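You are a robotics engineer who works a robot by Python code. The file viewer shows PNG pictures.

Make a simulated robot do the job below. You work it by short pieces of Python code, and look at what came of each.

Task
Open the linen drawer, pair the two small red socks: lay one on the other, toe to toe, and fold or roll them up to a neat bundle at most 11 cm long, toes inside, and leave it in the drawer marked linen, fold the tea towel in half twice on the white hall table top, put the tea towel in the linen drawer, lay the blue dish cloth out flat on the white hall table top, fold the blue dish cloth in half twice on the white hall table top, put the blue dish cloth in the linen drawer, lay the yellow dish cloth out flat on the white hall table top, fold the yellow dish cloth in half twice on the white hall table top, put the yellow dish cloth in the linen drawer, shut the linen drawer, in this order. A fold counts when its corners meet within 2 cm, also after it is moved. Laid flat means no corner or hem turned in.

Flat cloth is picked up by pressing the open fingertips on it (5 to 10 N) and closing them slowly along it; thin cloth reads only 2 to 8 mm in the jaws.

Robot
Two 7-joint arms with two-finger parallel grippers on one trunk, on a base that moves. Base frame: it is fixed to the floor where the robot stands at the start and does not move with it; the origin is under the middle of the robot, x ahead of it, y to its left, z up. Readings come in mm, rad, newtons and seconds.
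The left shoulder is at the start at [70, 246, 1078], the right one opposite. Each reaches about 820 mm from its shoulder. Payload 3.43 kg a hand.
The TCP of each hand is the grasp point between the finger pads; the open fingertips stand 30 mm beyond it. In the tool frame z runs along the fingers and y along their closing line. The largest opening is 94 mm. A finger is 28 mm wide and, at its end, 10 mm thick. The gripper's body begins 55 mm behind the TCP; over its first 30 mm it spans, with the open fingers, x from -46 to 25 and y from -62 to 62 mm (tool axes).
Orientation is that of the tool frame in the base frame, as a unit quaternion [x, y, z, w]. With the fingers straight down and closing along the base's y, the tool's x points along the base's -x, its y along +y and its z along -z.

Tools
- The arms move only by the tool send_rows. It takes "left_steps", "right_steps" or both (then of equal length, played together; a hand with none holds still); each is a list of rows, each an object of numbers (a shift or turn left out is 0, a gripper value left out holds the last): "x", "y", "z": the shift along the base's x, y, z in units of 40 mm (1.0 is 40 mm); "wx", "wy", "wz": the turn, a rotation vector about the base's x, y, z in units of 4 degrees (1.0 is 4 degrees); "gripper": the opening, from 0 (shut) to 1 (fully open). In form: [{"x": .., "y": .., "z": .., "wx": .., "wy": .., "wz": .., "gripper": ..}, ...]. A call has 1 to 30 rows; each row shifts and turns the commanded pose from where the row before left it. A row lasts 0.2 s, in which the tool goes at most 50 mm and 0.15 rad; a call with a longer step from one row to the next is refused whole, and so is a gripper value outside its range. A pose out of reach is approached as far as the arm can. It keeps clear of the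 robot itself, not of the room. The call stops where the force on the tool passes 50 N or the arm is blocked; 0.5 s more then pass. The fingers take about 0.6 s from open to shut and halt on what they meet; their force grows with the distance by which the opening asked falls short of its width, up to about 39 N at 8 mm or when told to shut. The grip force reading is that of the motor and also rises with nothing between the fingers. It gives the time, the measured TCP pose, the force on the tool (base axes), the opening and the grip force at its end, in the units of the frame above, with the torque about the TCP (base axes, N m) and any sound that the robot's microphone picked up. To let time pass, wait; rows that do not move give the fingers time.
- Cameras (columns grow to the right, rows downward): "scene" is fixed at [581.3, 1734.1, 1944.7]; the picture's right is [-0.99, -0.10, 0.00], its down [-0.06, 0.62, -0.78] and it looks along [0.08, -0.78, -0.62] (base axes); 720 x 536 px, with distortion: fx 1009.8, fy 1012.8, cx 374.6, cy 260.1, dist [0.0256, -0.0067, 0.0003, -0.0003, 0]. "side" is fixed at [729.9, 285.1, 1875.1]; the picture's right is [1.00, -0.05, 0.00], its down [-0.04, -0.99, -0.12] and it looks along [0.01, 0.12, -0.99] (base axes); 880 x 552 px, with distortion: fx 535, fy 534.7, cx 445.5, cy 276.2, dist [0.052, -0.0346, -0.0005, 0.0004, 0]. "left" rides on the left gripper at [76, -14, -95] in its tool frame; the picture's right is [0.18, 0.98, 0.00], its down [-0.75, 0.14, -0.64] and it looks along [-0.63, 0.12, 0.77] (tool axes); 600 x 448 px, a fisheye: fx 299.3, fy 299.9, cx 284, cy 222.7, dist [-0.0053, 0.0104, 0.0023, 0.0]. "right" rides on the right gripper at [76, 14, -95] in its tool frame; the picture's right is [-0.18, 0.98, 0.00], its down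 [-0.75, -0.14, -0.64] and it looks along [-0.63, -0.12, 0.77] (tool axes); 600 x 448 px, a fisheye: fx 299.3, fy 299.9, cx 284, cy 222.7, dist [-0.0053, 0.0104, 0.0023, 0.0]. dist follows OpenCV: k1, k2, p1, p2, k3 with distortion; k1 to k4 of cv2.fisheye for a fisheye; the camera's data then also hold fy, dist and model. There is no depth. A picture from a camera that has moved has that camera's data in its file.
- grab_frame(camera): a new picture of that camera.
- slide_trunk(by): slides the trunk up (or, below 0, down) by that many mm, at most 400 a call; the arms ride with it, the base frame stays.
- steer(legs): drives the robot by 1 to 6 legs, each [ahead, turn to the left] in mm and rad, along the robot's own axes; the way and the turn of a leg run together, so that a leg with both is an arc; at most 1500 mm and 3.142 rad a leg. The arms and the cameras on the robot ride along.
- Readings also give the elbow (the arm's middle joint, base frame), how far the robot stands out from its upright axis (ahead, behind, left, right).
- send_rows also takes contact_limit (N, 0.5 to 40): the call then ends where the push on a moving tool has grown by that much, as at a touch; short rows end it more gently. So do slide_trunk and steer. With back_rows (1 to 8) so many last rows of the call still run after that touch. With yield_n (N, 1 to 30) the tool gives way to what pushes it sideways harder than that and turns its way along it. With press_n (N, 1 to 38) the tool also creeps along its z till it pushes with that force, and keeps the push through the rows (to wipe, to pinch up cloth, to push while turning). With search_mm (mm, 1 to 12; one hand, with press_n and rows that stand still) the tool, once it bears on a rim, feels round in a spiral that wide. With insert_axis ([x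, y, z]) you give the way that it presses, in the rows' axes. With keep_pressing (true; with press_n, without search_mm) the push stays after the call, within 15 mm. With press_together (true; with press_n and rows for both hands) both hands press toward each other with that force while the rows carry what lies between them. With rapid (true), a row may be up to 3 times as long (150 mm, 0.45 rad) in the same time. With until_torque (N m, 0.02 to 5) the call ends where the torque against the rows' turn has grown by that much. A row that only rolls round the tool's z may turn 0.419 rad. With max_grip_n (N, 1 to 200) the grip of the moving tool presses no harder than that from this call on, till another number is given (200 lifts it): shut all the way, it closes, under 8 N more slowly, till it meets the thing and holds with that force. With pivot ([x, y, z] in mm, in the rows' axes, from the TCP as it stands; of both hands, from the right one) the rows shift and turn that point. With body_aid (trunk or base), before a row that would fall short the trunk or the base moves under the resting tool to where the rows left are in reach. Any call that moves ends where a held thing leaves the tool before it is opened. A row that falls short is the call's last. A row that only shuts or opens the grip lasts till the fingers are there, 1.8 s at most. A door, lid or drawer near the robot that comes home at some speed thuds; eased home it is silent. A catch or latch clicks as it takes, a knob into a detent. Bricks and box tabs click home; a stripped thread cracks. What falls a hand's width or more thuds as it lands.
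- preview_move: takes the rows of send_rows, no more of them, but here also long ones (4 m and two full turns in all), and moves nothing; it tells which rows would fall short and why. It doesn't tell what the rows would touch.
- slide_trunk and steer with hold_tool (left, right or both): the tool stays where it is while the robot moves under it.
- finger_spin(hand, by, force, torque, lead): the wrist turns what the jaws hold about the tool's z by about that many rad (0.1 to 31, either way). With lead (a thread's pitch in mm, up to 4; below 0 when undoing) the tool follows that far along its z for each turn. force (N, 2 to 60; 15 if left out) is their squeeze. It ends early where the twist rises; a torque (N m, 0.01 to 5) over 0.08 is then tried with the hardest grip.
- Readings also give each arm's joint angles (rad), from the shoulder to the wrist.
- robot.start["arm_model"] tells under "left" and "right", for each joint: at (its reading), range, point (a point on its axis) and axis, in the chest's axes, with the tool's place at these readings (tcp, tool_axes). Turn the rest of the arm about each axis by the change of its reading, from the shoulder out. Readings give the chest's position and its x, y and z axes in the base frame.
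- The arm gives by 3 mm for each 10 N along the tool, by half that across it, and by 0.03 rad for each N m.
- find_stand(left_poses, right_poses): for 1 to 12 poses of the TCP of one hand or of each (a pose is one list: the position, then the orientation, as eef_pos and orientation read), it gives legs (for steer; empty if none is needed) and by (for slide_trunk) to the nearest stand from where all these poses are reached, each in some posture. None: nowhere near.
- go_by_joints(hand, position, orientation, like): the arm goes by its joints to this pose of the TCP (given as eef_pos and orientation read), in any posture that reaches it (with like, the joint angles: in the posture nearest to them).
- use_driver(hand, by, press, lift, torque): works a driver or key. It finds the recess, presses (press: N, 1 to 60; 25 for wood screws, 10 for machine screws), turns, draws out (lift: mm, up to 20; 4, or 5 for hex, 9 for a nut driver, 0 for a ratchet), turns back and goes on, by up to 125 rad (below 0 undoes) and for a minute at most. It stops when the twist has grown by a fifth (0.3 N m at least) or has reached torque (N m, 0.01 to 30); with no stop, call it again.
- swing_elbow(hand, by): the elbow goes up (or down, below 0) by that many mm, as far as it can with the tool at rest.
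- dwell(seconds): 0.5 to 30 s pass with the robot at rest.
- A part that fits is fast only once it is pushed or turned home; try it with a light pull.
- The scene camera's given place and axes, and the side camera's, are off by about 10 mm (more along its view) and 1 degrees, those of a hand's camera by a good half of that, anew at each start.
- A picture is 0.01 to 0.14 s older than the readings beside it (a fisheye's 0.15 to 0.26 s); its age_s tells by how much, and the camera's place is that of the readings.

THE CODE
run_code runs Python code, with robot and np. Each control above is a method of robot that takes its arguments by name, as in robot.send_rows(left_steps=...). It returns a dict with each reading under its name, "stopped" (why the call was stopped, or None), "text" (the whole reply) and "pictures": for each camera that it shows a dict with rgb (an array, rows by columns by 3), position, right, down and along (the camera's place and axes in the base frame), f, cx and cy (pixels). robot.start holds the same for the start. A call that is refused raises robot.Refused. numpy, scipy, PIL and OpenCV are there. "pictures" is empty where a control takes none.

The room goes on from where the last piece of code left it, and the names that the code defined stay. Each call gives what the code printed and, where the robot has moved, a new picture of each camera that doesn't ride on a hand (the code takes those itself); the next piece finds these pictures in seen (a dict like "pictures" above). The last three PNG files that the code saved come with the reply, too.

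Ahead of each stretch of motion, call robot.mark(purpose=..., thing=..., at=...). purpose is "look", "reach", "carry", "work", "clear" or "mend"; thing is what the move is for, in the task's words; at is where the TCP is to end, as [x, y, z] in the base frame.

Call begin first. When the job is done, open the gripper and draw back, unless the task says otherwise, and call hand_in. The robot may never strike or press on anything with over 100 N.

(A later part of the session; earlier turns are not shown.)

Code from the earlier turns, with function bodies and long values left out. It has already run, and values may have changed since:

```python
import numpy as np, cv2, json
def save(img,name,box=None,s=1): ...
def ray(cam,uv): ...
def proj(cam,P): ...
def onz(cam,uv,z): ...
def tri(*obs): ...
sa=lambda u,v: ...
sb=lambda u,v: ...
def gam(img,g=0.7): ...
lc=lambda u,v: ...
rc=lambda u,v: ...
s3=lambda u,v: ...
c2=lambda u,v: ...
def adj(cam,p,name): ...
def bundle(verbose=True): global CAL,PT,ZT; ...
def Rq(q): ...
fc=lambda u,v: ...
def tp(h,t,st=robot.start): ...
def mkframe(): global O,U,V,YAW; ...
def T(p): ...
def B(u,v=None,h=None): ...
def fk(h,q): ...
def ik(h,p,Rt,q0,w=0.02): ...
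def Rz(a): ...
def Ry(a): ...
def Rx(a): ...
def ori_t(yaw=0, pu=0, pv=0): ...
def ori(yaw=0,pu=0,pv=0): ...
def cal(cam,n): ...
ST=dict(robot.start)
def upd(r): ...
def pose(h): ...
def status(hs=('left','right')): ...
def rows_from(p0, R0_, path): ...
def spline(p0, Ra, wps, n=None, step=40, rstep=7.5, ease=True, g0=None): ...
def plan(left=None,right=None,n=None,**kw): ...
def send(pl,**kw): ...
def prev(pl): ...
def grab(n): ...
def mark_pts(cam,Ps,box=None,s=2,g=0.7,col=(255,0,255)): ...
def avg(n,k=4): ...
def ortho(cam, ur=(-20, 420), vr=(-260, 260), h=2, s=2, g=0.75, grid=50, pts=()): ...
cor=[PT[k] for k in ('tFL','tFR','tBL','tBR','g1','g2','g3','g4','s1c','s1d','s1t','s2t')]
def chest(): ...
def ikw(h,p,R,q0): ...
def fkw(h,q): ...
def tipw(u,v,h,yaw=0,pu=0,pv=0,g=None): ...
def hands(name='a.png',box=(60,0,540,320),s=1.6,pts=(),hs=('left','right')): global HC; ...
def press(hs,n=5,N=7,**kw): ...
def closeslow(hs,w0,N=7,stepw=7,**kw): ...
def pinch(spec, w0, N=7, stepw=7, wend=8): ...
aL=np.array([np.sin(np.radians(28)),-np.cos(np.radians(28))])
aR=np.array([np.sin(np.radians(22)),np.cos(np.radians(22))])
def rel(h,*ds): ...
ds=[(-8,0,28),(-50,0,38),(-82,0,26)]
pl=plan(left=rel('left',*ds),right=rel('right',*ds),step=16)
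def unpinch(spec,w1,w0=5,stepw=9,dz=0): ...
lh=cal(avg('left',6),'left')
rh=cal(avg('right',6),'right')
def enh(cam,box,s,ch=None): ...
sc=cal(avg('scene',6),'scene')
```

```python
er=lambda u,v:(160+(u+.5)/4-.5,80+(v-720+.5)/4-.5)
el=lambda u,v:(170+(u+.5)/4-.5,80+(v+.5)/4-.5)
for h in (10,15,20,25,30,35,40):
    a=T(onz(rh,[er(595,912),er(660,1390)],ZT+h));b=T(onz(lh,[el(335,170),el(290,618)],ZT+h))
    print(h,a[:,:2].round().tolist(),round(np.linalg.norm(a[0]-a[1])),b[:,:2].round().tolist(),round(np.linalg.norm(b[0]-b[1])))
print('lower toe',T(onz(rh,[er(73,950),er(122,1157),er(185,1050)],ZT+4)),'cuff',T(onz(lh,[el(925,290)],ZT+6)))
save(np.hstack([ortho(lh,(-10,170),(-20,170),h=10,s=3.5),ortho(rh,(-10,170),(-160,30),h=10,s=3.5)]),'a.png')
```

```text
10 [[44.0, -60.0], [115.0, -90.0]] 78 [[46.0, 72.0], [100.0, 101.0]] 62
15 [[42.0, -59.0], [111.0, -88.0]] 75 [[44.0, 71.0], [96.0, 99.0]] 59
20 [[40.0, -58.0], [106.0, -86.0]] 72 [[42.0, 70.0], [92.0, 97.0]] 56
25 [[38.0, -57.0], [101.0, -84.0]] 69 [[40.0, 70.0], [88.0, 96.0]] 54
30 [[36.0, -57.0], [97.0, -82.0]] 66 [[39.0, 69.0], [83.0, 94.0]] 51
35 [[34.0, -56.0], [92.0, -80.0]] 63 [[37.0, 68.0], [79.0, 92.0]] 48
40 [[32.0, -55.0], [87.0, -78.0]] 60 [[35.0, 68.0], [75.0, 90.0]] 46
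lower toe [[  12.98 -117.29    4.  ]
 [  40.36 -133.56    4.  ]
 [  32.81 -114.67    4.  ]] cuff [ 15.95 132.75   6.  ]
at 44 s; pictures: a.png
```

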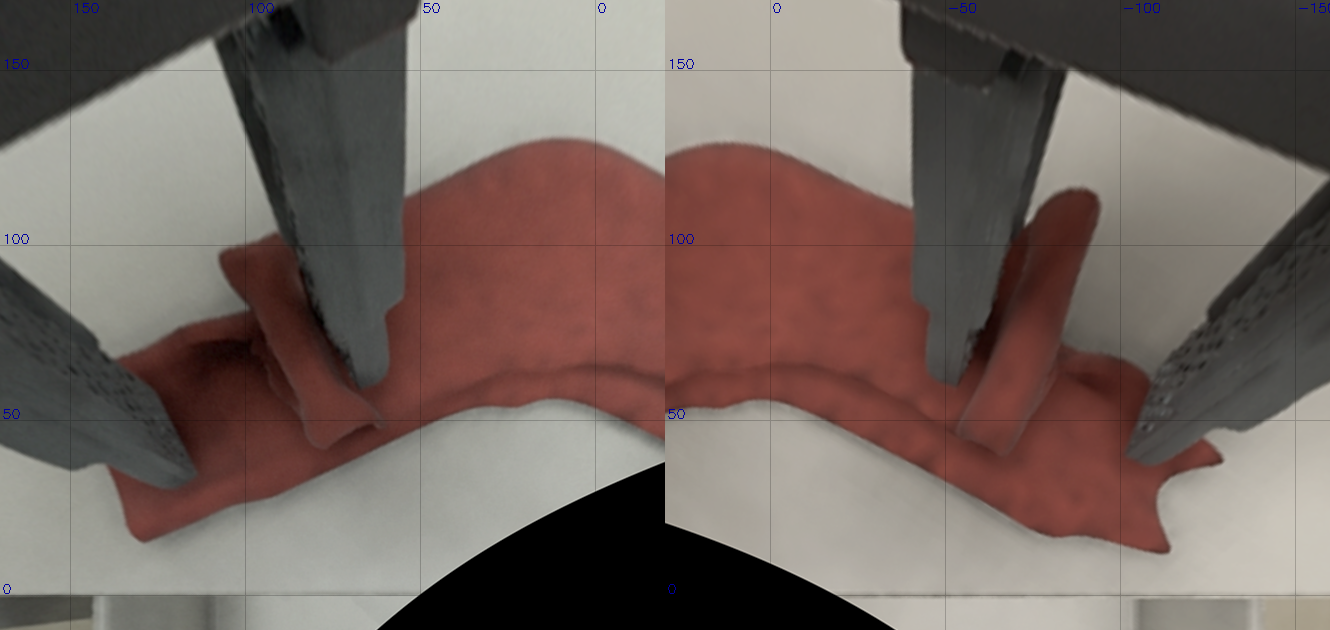

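```python
robot.mark(purpose='mend',thing='top red sock, tucked ends',at=B(68,77,45).tolist())
pl={}
for h,d in (('left',aL),('right',aR)):
    rows=[];w=50
    for i,x in enumerate([38,26,14,0,0]):
        s=(w-max(x,8))/2;w=max(x,8);D=(d[0]*U+d[1]*V)*s/40*0.9
        rows.append({'gripper':x/94,'x':float(D[0]),'y':float(D[1]),'z':2/40 if i==0 else 0})
    pl[h+'_steps']=rows
send(pl);status()
pl=plan(left=rel('left',(0,0,24)),right=rel('right',(0,0,24)),step=10)
send(pl);status();hands(pts=cor)
save(mark_pts(cal(grab('scene'),'scene'),[],(240,160,440,320),5),'b.png')
```

```text
left tcp [66.1 79.6 45.2] tip [65.9 79.6 15.2] z [-0.01  0.   -1.  ] x [-0.89 -0.46  0.01] F [0. 0. 0.] w 5.0 g 4.8 q [ 2.43 -0.26  0.47  1.96 -0.13 -0.54  1.38]
right tcp [ 67.8 -63.3  45. ] tip [ 67.6 -63.3  15. ] z [-0.01  0.   -1.  ] x [-0.93  0.38  0.01] F [-0.5 -0.3  0.3] w 4.7 g 6.6 q [ 1.5   0.7   1.36  2.05  0.92  1.63 -1.88]
t 45.6 stopped None chest [-335.   35.  330.]
left tcp [66.3 79.7 68.9] tip [66.1 79.7 38.9] z [-0.01  0.   -1.  ] x [-0.89 -0.46  0.01] F [-0.8  0.4 -1.9] w 5.0 g 4.5 q [ 2.49 -0.22  0.49  1.98 -0.11 -0.6   1.39]
right tcp [ 67.9 -63.9  69. ] tip [ 67.7 -63.9  39. ] z [-0.01  0.   -1.  ] x [-0.93  0.38  0.01] F [-0.1  0.2 -0.5] w 4.7 g 5.6 q [ 1.55  0.72  1.38  2.07  0.96  1.67 -1.9 ]
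t 46.7 stopped None chest [-335.   34.  330.]
at 47 s; pictures: scene, side, a.png, b.png
```

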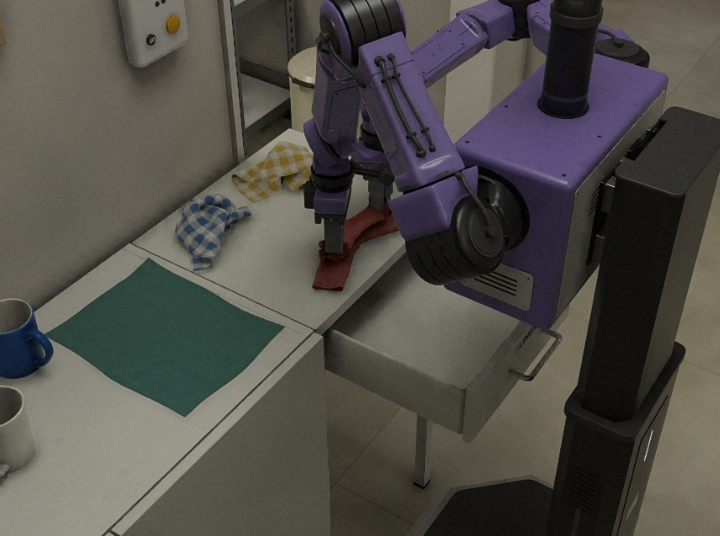

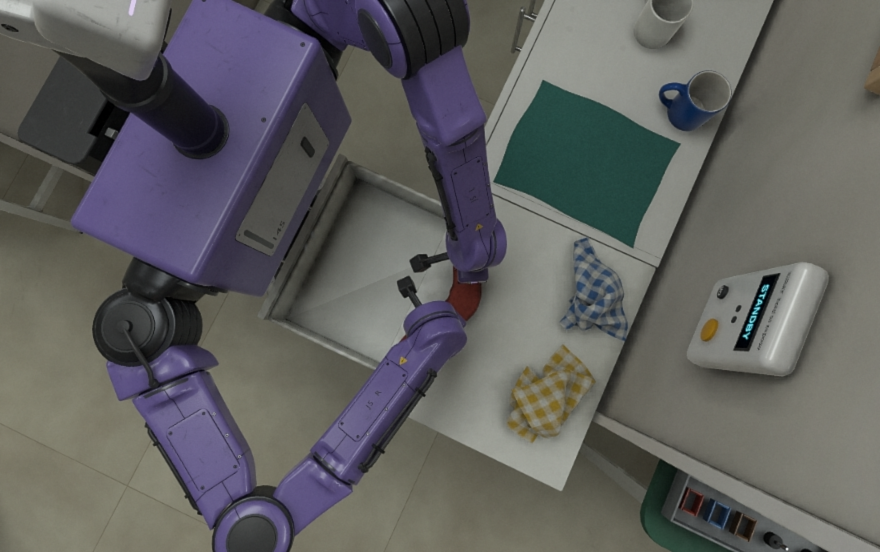

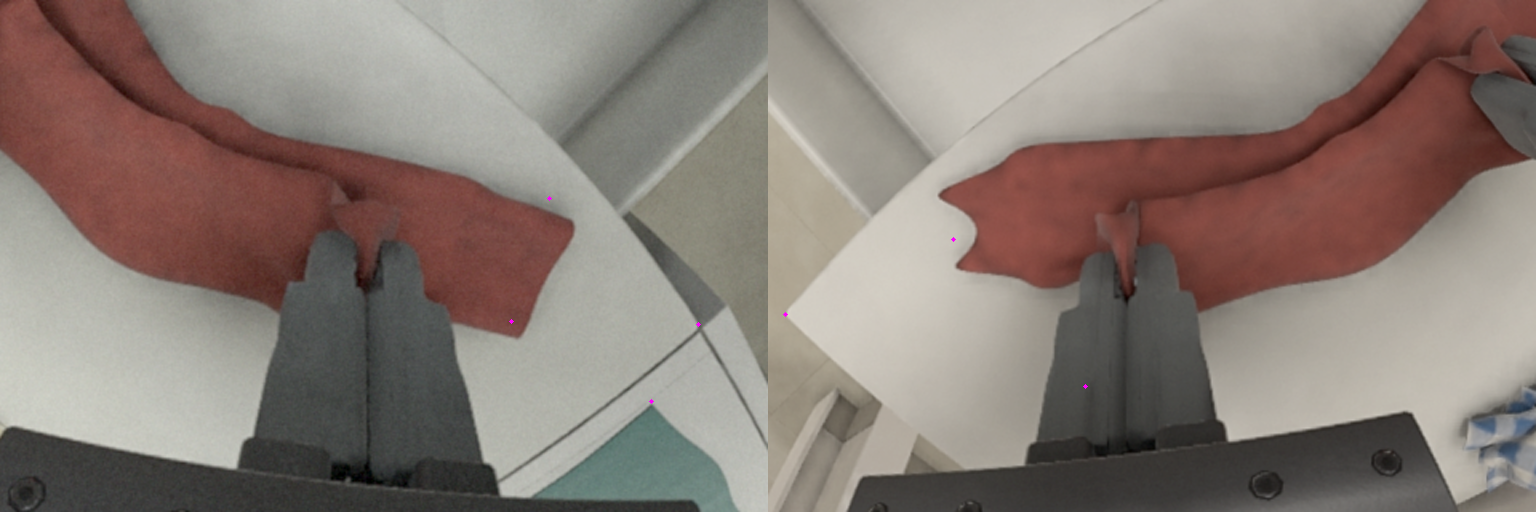

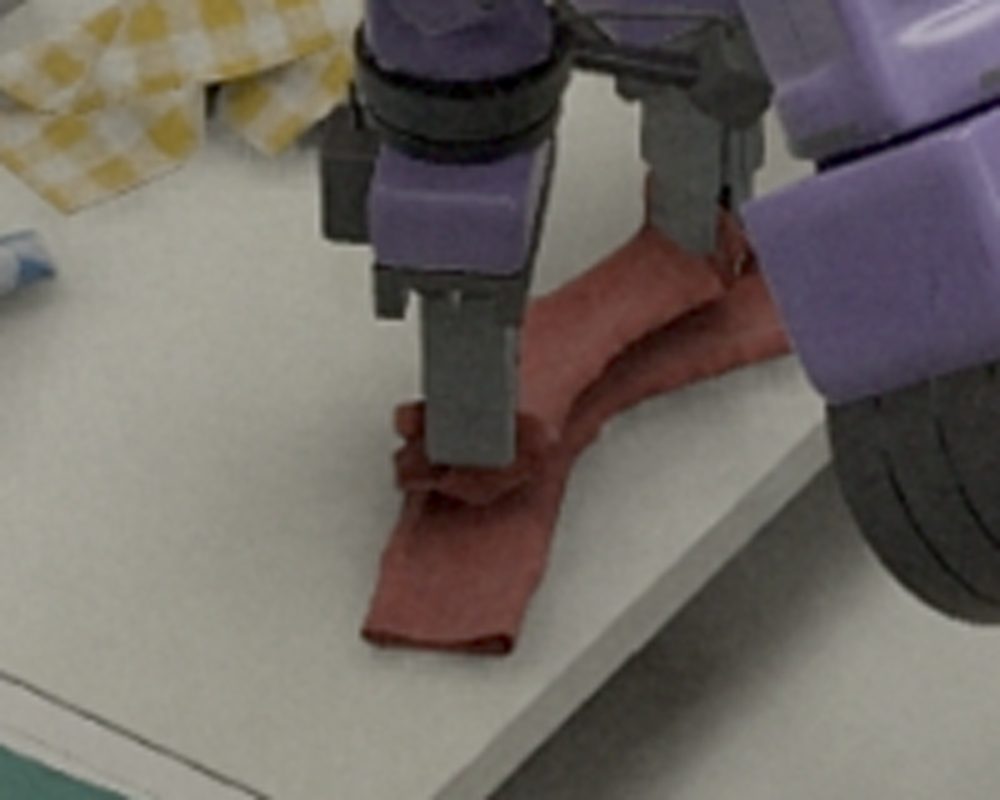

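```python
PL=np.array([62,78.]);PR=np.array([57.5,-59.5])
def lean(d,a): return dict(pu=d[0]*a,pv=d[1]*a)
def wl(s,h,t): return tipw(*(PL+aL*s),h,26,**lean(aL,t))
def wr(s,h,t): return tipw(*(PR+aR*s),h,-21,**lean(aR,t))
pl=plan(left=[wl(-3,36,2),wl(9,23,8),wl(19,15,13)],right=[wr(-3,36,2),wr(9,23,8),wr(19,15,13)],step=7,rstep=3)
prev(pl)
r=send(pl);status();hands(pts=cor)
save(mark_pts(cal(grab('scene'),'scene'),[],(240,160,440,320),5),'b.png')
```

```text
7 rows: every row is in reach
left tcp [67.  67.  44.8] tip [70.4 61.  15.6] z [ 0.11 -0.2  -0.97] x [-0.9  -0.44 -0.01] F [-0.2  0.2 -0.4] w 5.0 g 4.6 q [ 2.43 -0.17  0.47  2.07 -0.24 -0.21  1.24]
right tcp [ 61.7 -47.8  45.2] tip [ 64.3 -41.6  15.9] z [ 0.09  0.21 -0.97] x [-0.93  0.36 -0.01] F [-0.4 -0.8  0.4] w 4.7 g 5.5 q [ 1.4   0.82  1.43  2.16  0.87  1.42 -1.8 ]
t 48.7 stopped None chest [-335.   35.  330.]
at 49 s; pictures: scene, side, a.png, b.png
```

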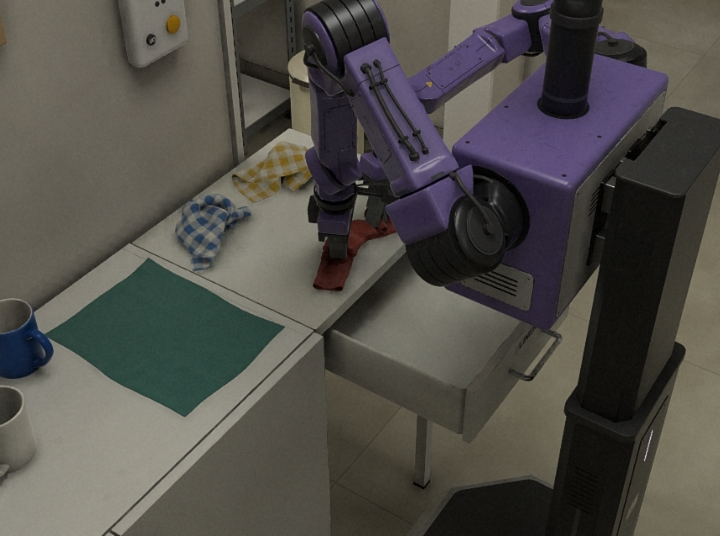

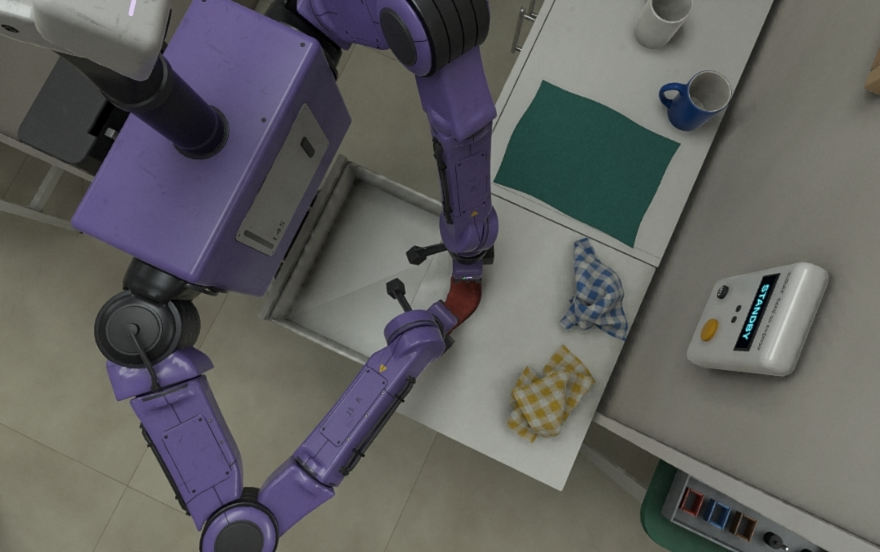

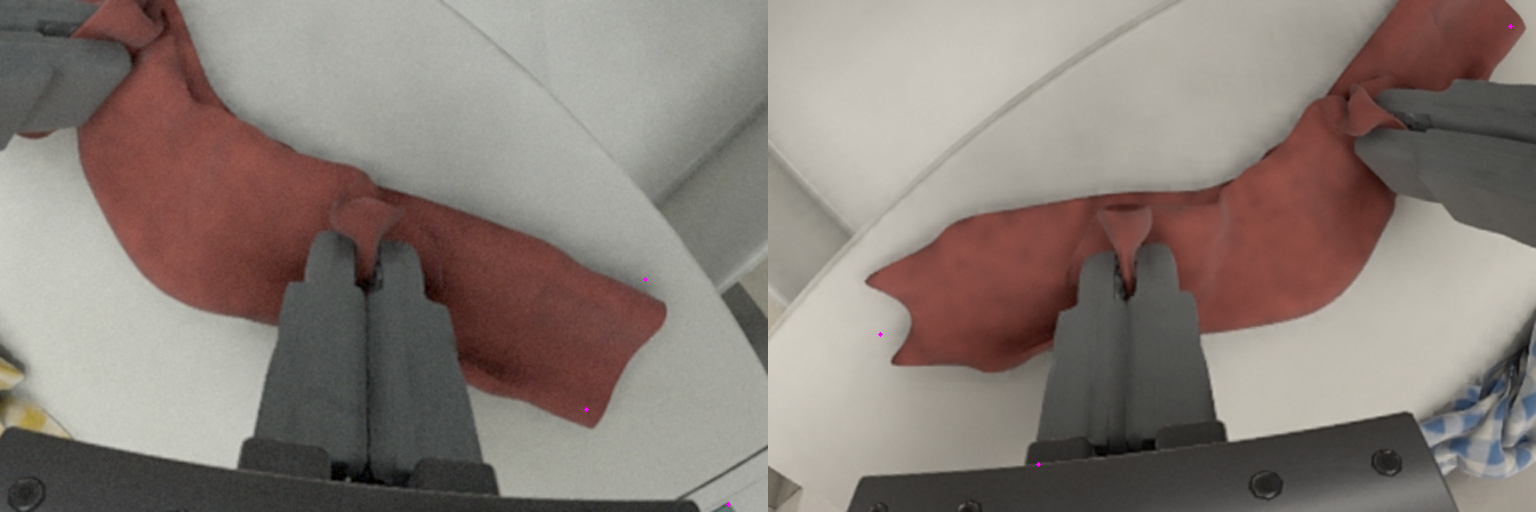

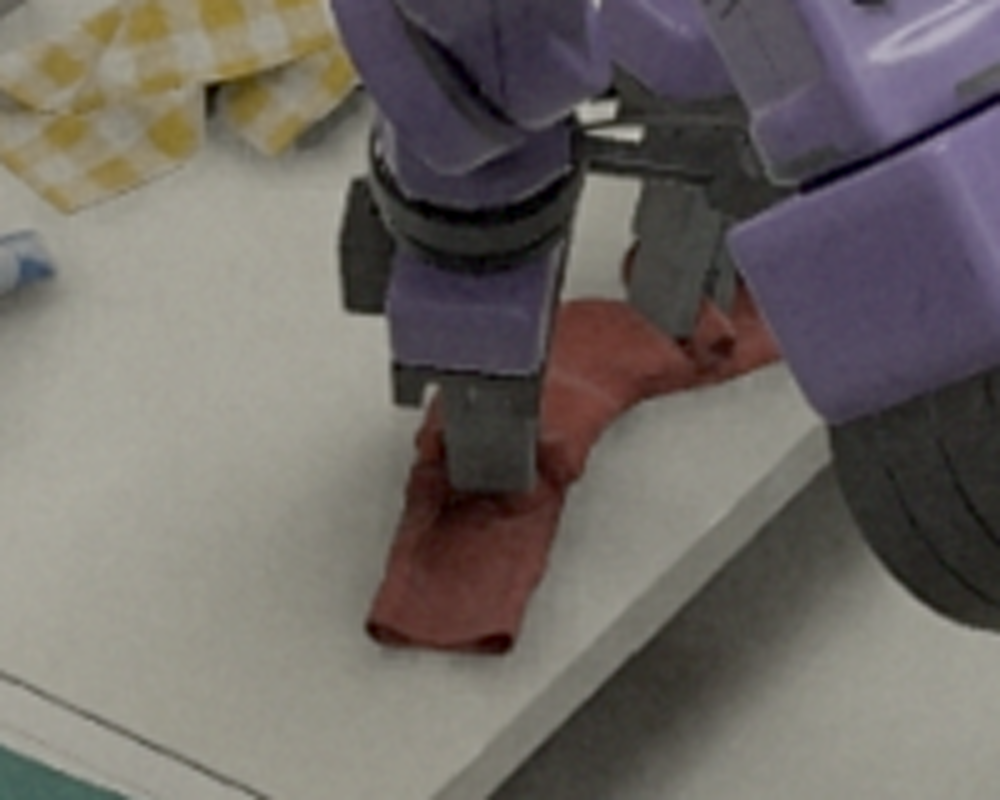

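```python
lh=cal(avg('left',6),'left');rh=cal(avg('right',6),'right')
save(np.vstack([enh(lh,(200,80,450,260),4),enh(rh,(130,80,380,260),4)]),'a.png')
sc=cal(avg('scene',6),'scene')
save(enh(sc,(290,180,420,310),8),'b.png')
```

```text
at 49 s; pictures: a.png, b.png
```

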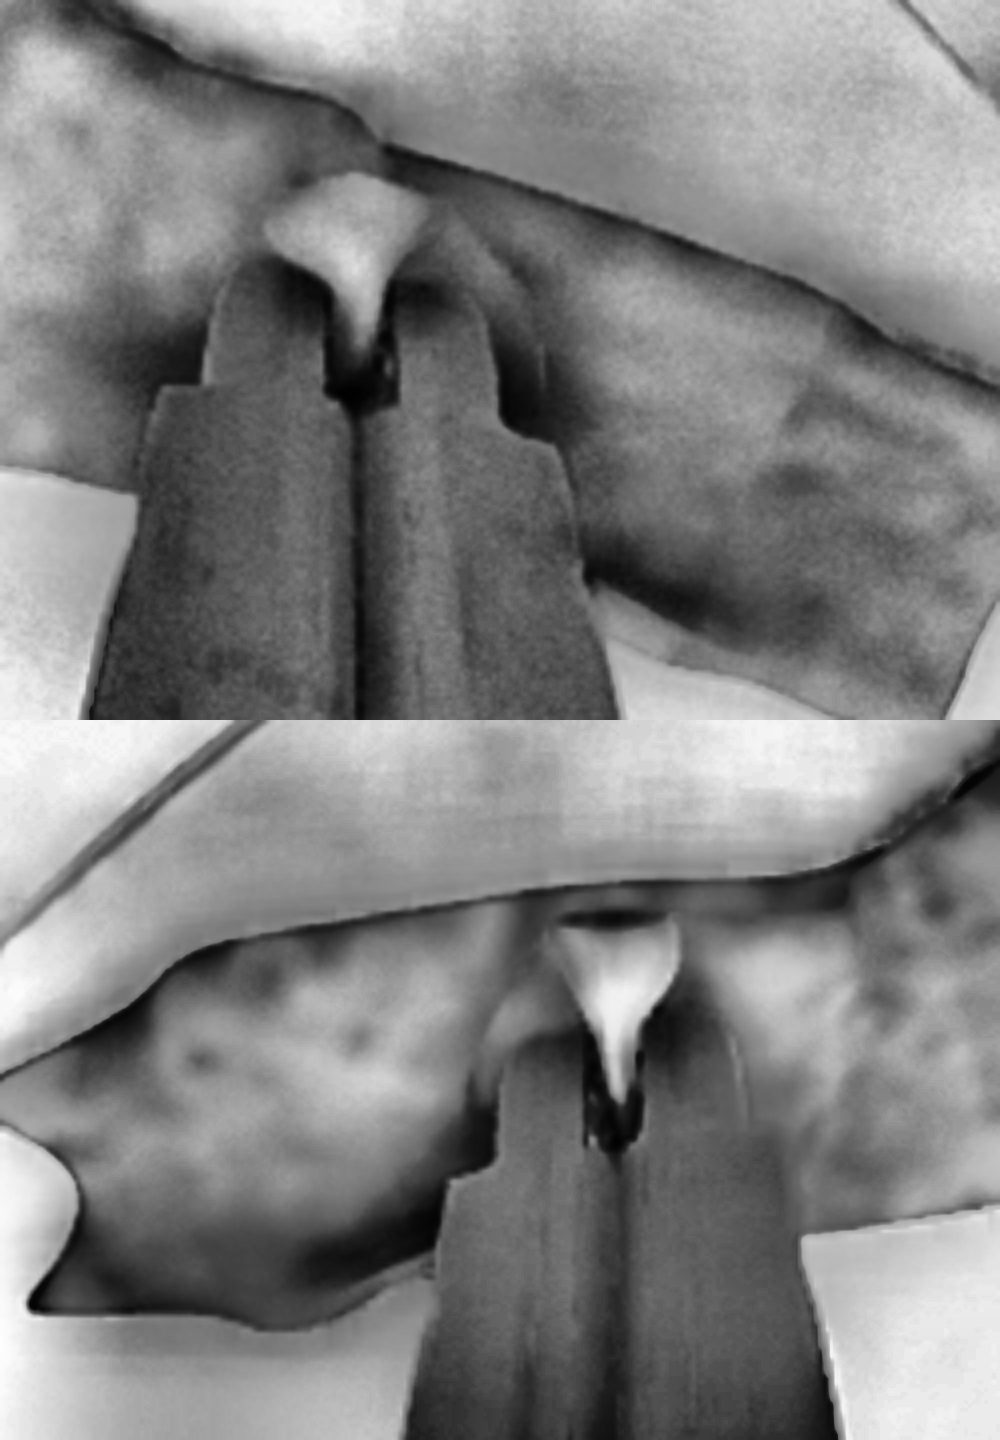

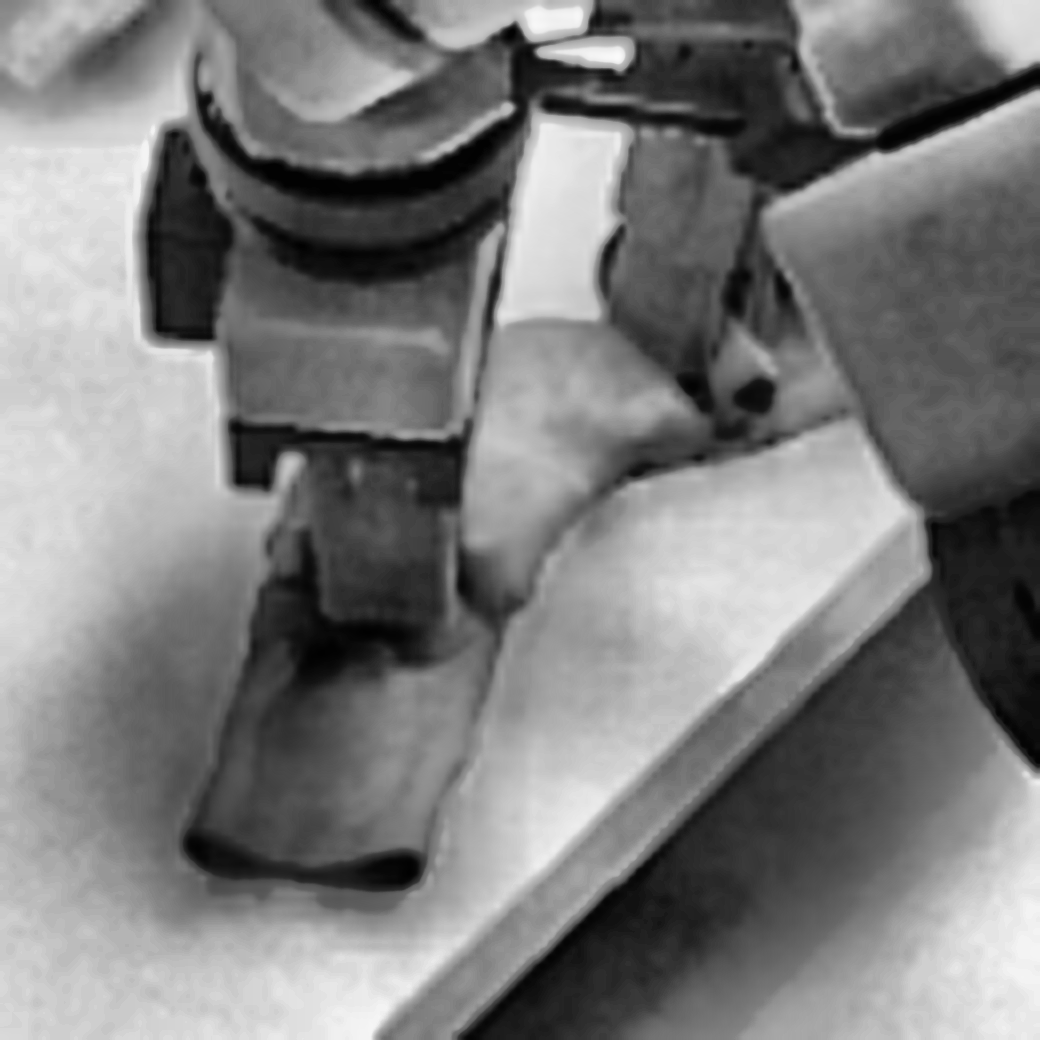

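```python
press(['left','right'],4,N=2.5);status()
```

```text
left tcp [67.  66.3 42.1] tip [70.4 60.4 12.9] z [ 0.11 -0.2  -0.97] x [-0.9  -0.44 -0.01] F [ 0.1 -0.5  0.6] w 5.4 g 4.7 q [ 2.42 -0.18  0.47  2.07 -0.24 -0.2   1.24]
right tcp [ 61.4 -48.1  43.9] tip [ 64.  -41.9  14.6] z [ 0.09  0.21 -0.97] x [-0.93  0.36 -0.01] F [-0.1 -0.3  1.1] w 4.7 g 5.9 q [ 1.4   0.82  1.43  2.16  0.87  1.42 -1.8 ]
t 49.8 stopped None chest [-335.   34.  330.]
at 50 s; pictures: scene, side
```

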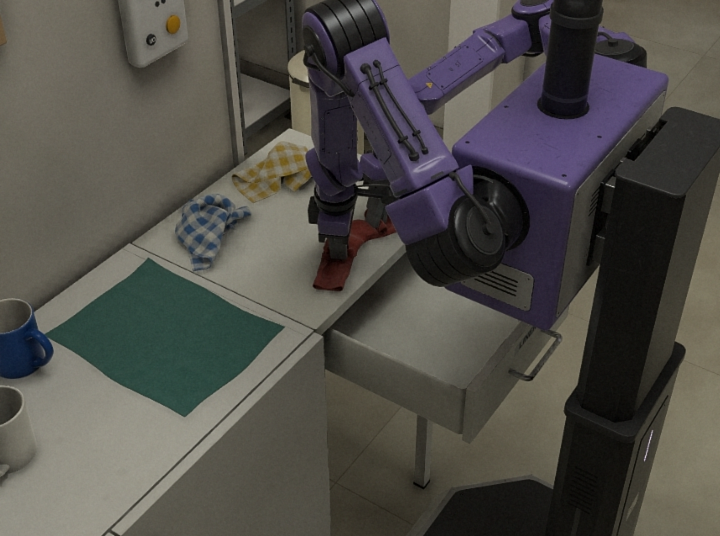

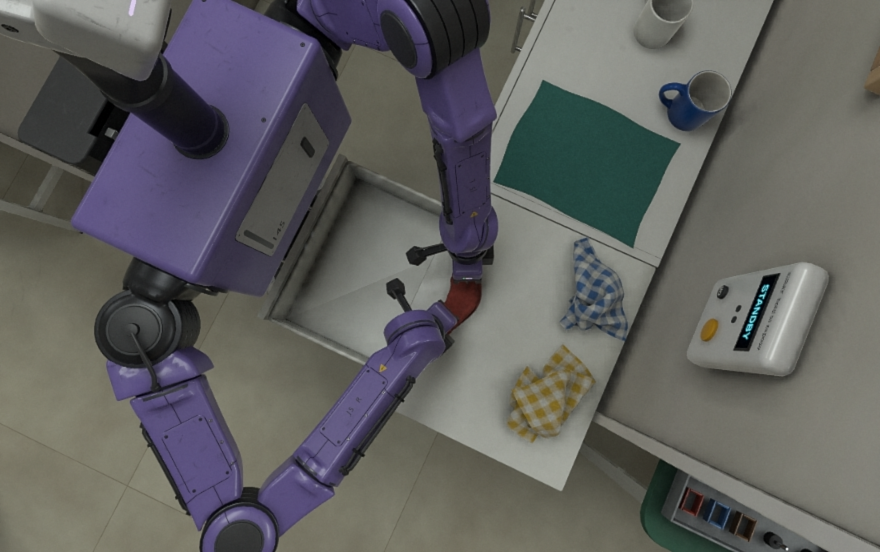

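```python
def smooth(w0,w1,n,dz={'left':0,'right':0}):
    pl={}
    for h,d in (('left',aL),('right',aR)):
        rows=[{'z':dz[h]/40}] if any(dz.values()) else []
        for x in np.linspace(w0,w1,n+1)[1:]:
            s=(w1-w0)/n/2;D=-(d[0]*U+d[1]*V)*s/40
            rows.append({'gripper':float(x/94),'x':float(D[0]),'y':float(D[1]),'z':float(s*np.sin(np.radians(13))/40)})
        pl[h+'_steps']=rows
    return send(pl)
robot.mark(purpose='mend',thing='top red sock, tucked ends',at=B(52,95,50).tolist())
smooth(5,40,5,{'left':-1.0,'right':-1.5});status();hands(pts=cor)
save(enh(cal(avg('scene',3),'scene'),(290,180,420,310),7),'b.png')
```

```text
left tcp [59.1 82.1 44.4] tip [62.6 76.  15.2] z [ 0.11 -0.2  -0.97] x [-0.9  -0.44 -0.01] F [-0.4 -0.5 -0.3] w 39.6 g 0.1 q [ 2.45 -0.14  0.45  2.13 -0.26 -0.17  1.21]
right tcp [ 55.4 -64.2  45.6] tip [ 58.1 -58.   16.3] z [ 0.09  0.21 -0.97] x [-0.93  0.36 -0.01] F [ 0.4  0.5 -0.7] w 39.6 g 0.1 q [ 1.4   0.89  1.42  2.2   0.88  1.4  -1.82]
t 51.4 stopped None chest [-335.   34.  329.]
at 51 s; pictures: scene, side, a.png, b.png
```

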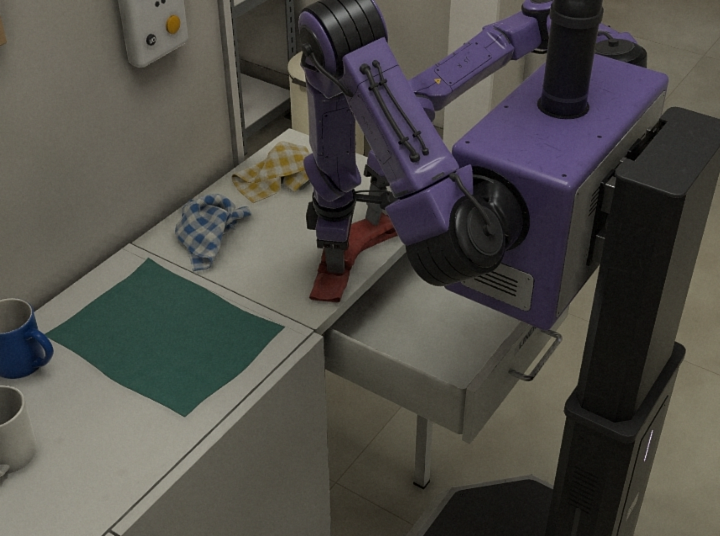

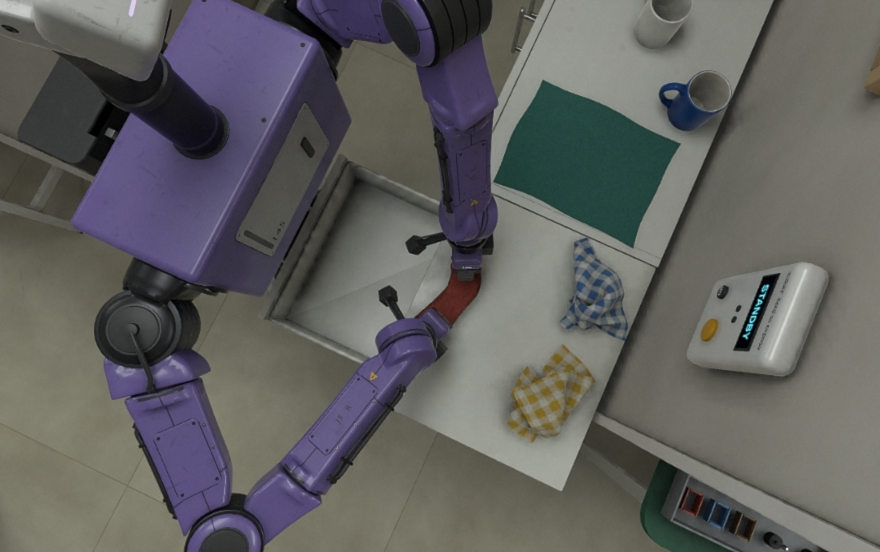

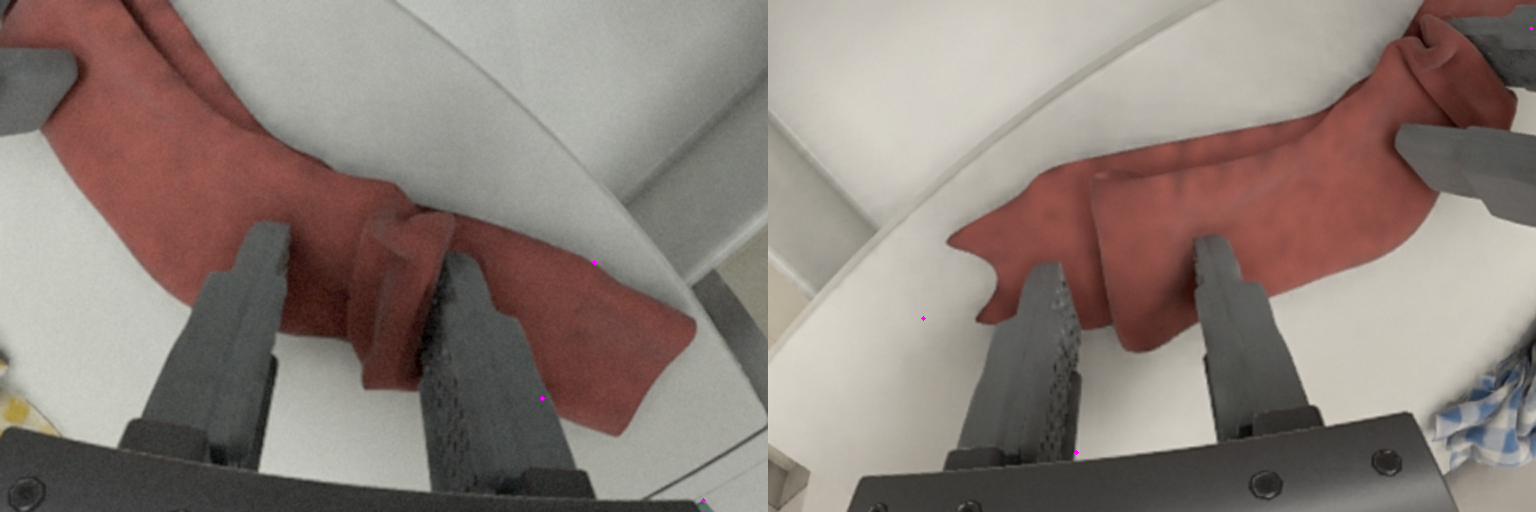

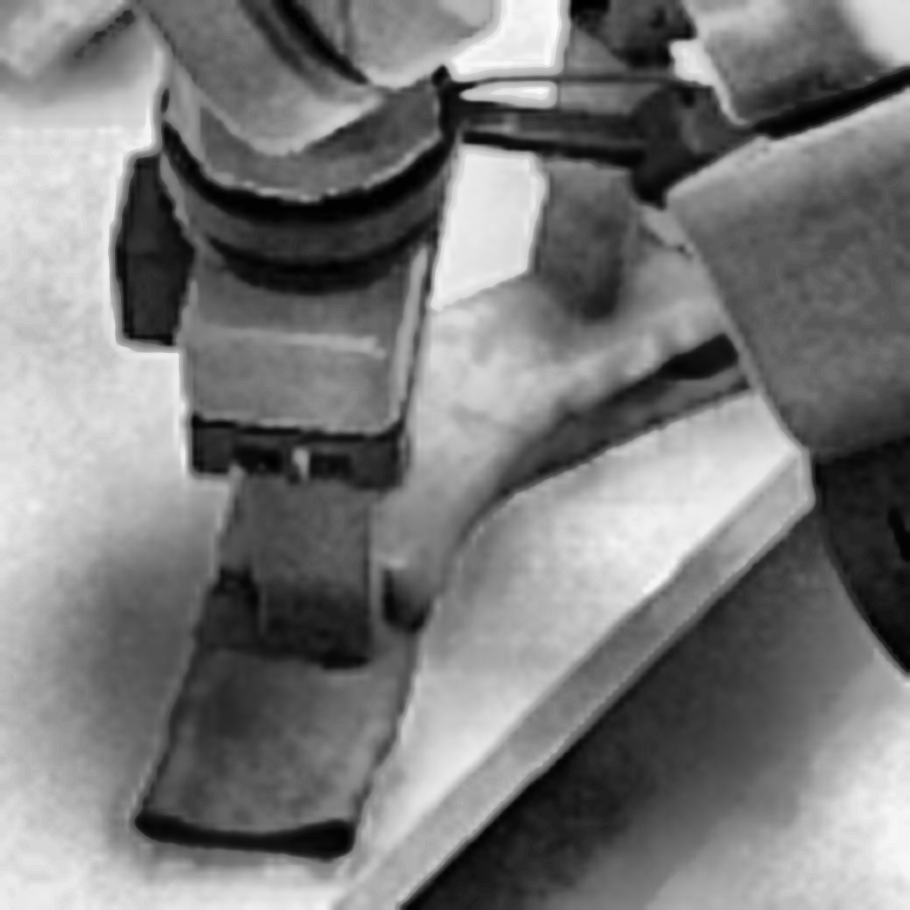

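```python
def fingers(h):
    p,R=pose(h);w=ST[h+'_grip_width']
    return [T(p+R@np.array([0,s*(w/2+5),30])) for s in (1,-1)]
print(fingers('left'),fingers('right'))
lh=cal(avg('left',4),'left');rh=cal(avg('right',4),'right')
save(np.hstack([ortho(lh,(-20,150),(-20,190),h=8,s=3.5,pts=fingers('left')),ortho(rh,(-20,150),(-150,60),h=8,s=3.5,pts=fingers('right'))]),'a.png')
save(np.vstack([enh(lh,(220,90,520,290),3.5),enh(rh,(130,80,430,260),3.5)]),'b.png')
```

```text
[array([51.99, 97.73,  9.47]), array([73.14, 54.34, 20.89])] [array([ 66.77, -35.43,  21.94]), array([ 49.39, -80.52,  10.75])]
at 51 s; pictures: a.png, b.png
```

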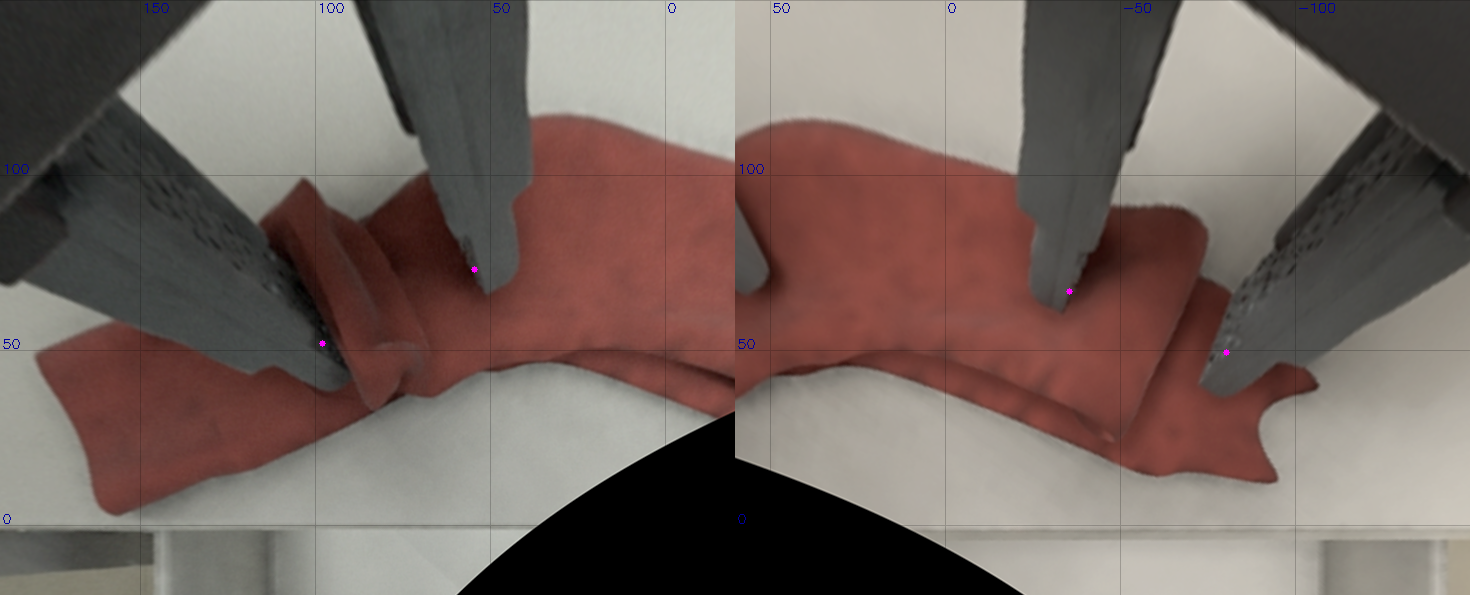

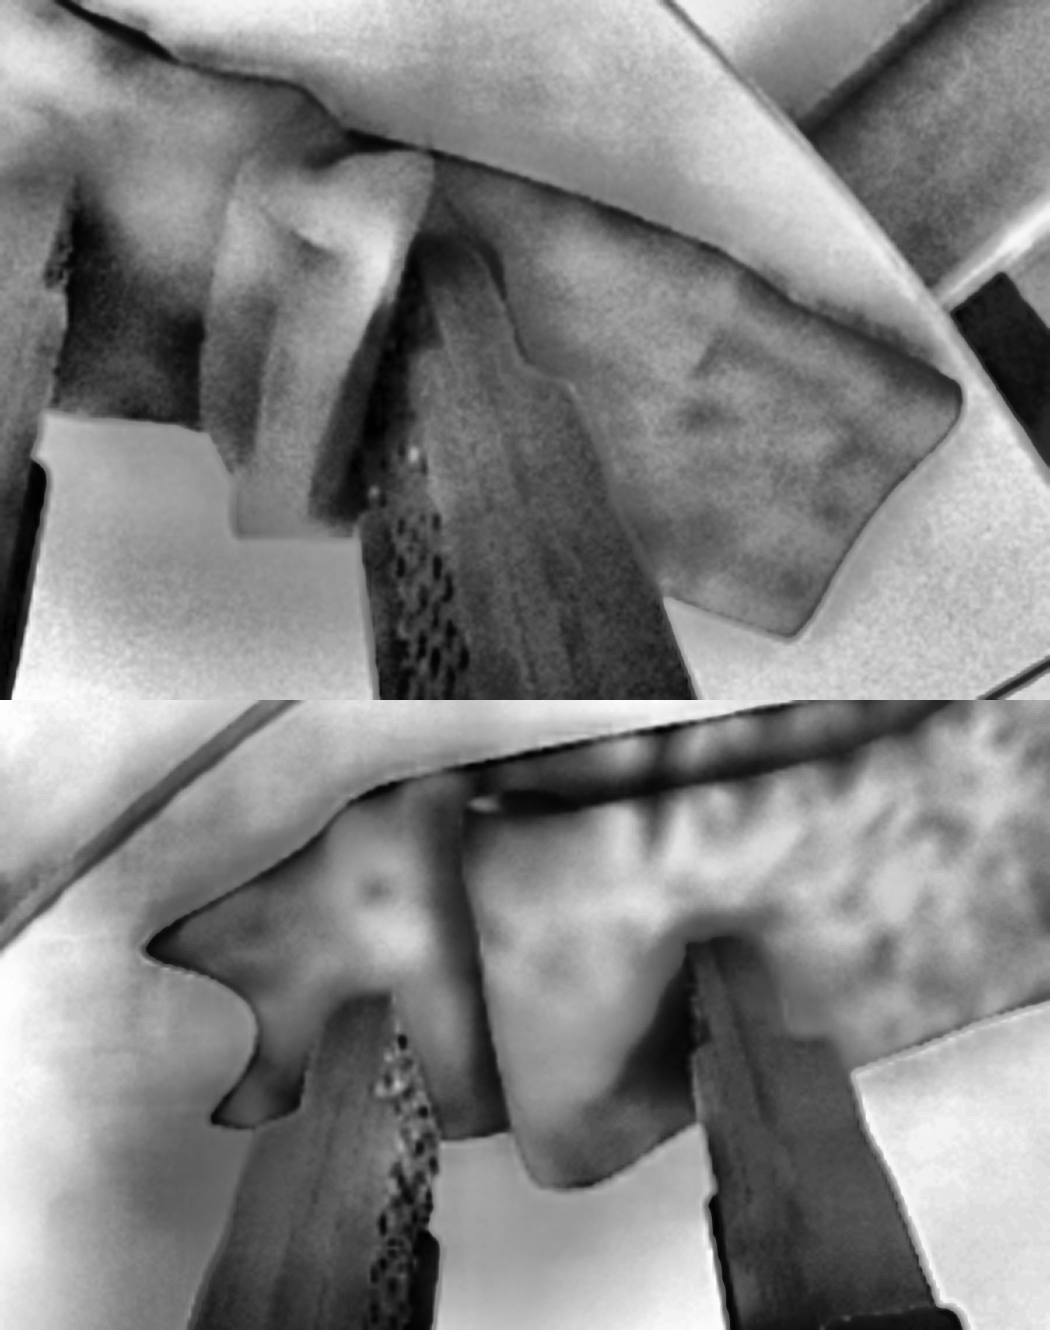

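```python
send({'right_steps':[{'z':-3/40}]})
press(['right'],4,N=5,keep_pressing=True);status(['right'])
d=-0.35*U+0.94*V
robot.mark(purpose='mend',thing='top red sock, cuff',at=(pose('left')[0]+60*d).tolist())
send({'left_steps':[{'x':d[0]*6/40,'y':d[1]*6/40,'z':(-0.7/40 if i==0 else 0)} for i in range(5)]});status();hands(pts=cor)
lh=cal(avg('left',4),'left')
save(enh(lh,(180,70,520,290),3.5),'b.png')
```

```text
right tcp [ 55.2 -63.6  40.5] tip [ 57.8 -57.5  11.2] z [ 0.09  0.2  -0.98] x [-0.93  0.36 -0.01] F [-0.8 -0.7  6.7] w 39.6 g 0.0 q [ 1.4   0.88  1.41  2.19  0.87  1.4  -1.81]
t 53.5 stopped None chest [-336.   34.  330.]
left tcp [ 48.7 110.4  44.2] tip [ 52.2 104.4  15. ] z [ 0.11 -0.2  -0.97] x [-0.9  -0.44 -0.01] F [-0.5 -0.5 -0.6] w 39.6 g 0.0 q [ 2.47 -0.08  0.4   2.21 -0.3  -0.12  1.16]
right tcp [ 55.2 -63.7  40.6] tip [ 57.8 -57.6  11.3] z [ 0.09  0.2  -0.98] x [-0.93  0.36 -0.01] F [-0.3  0.2  5.4] w 39.6 g 0.0 q [ 1.4   0.88  1.41  2.2   0.87  1.4  -1.81]
t 55.0 stopped None chest [-335.   35.  330.]
at 55 s; pictures: scene, side, a.png, b.png
```

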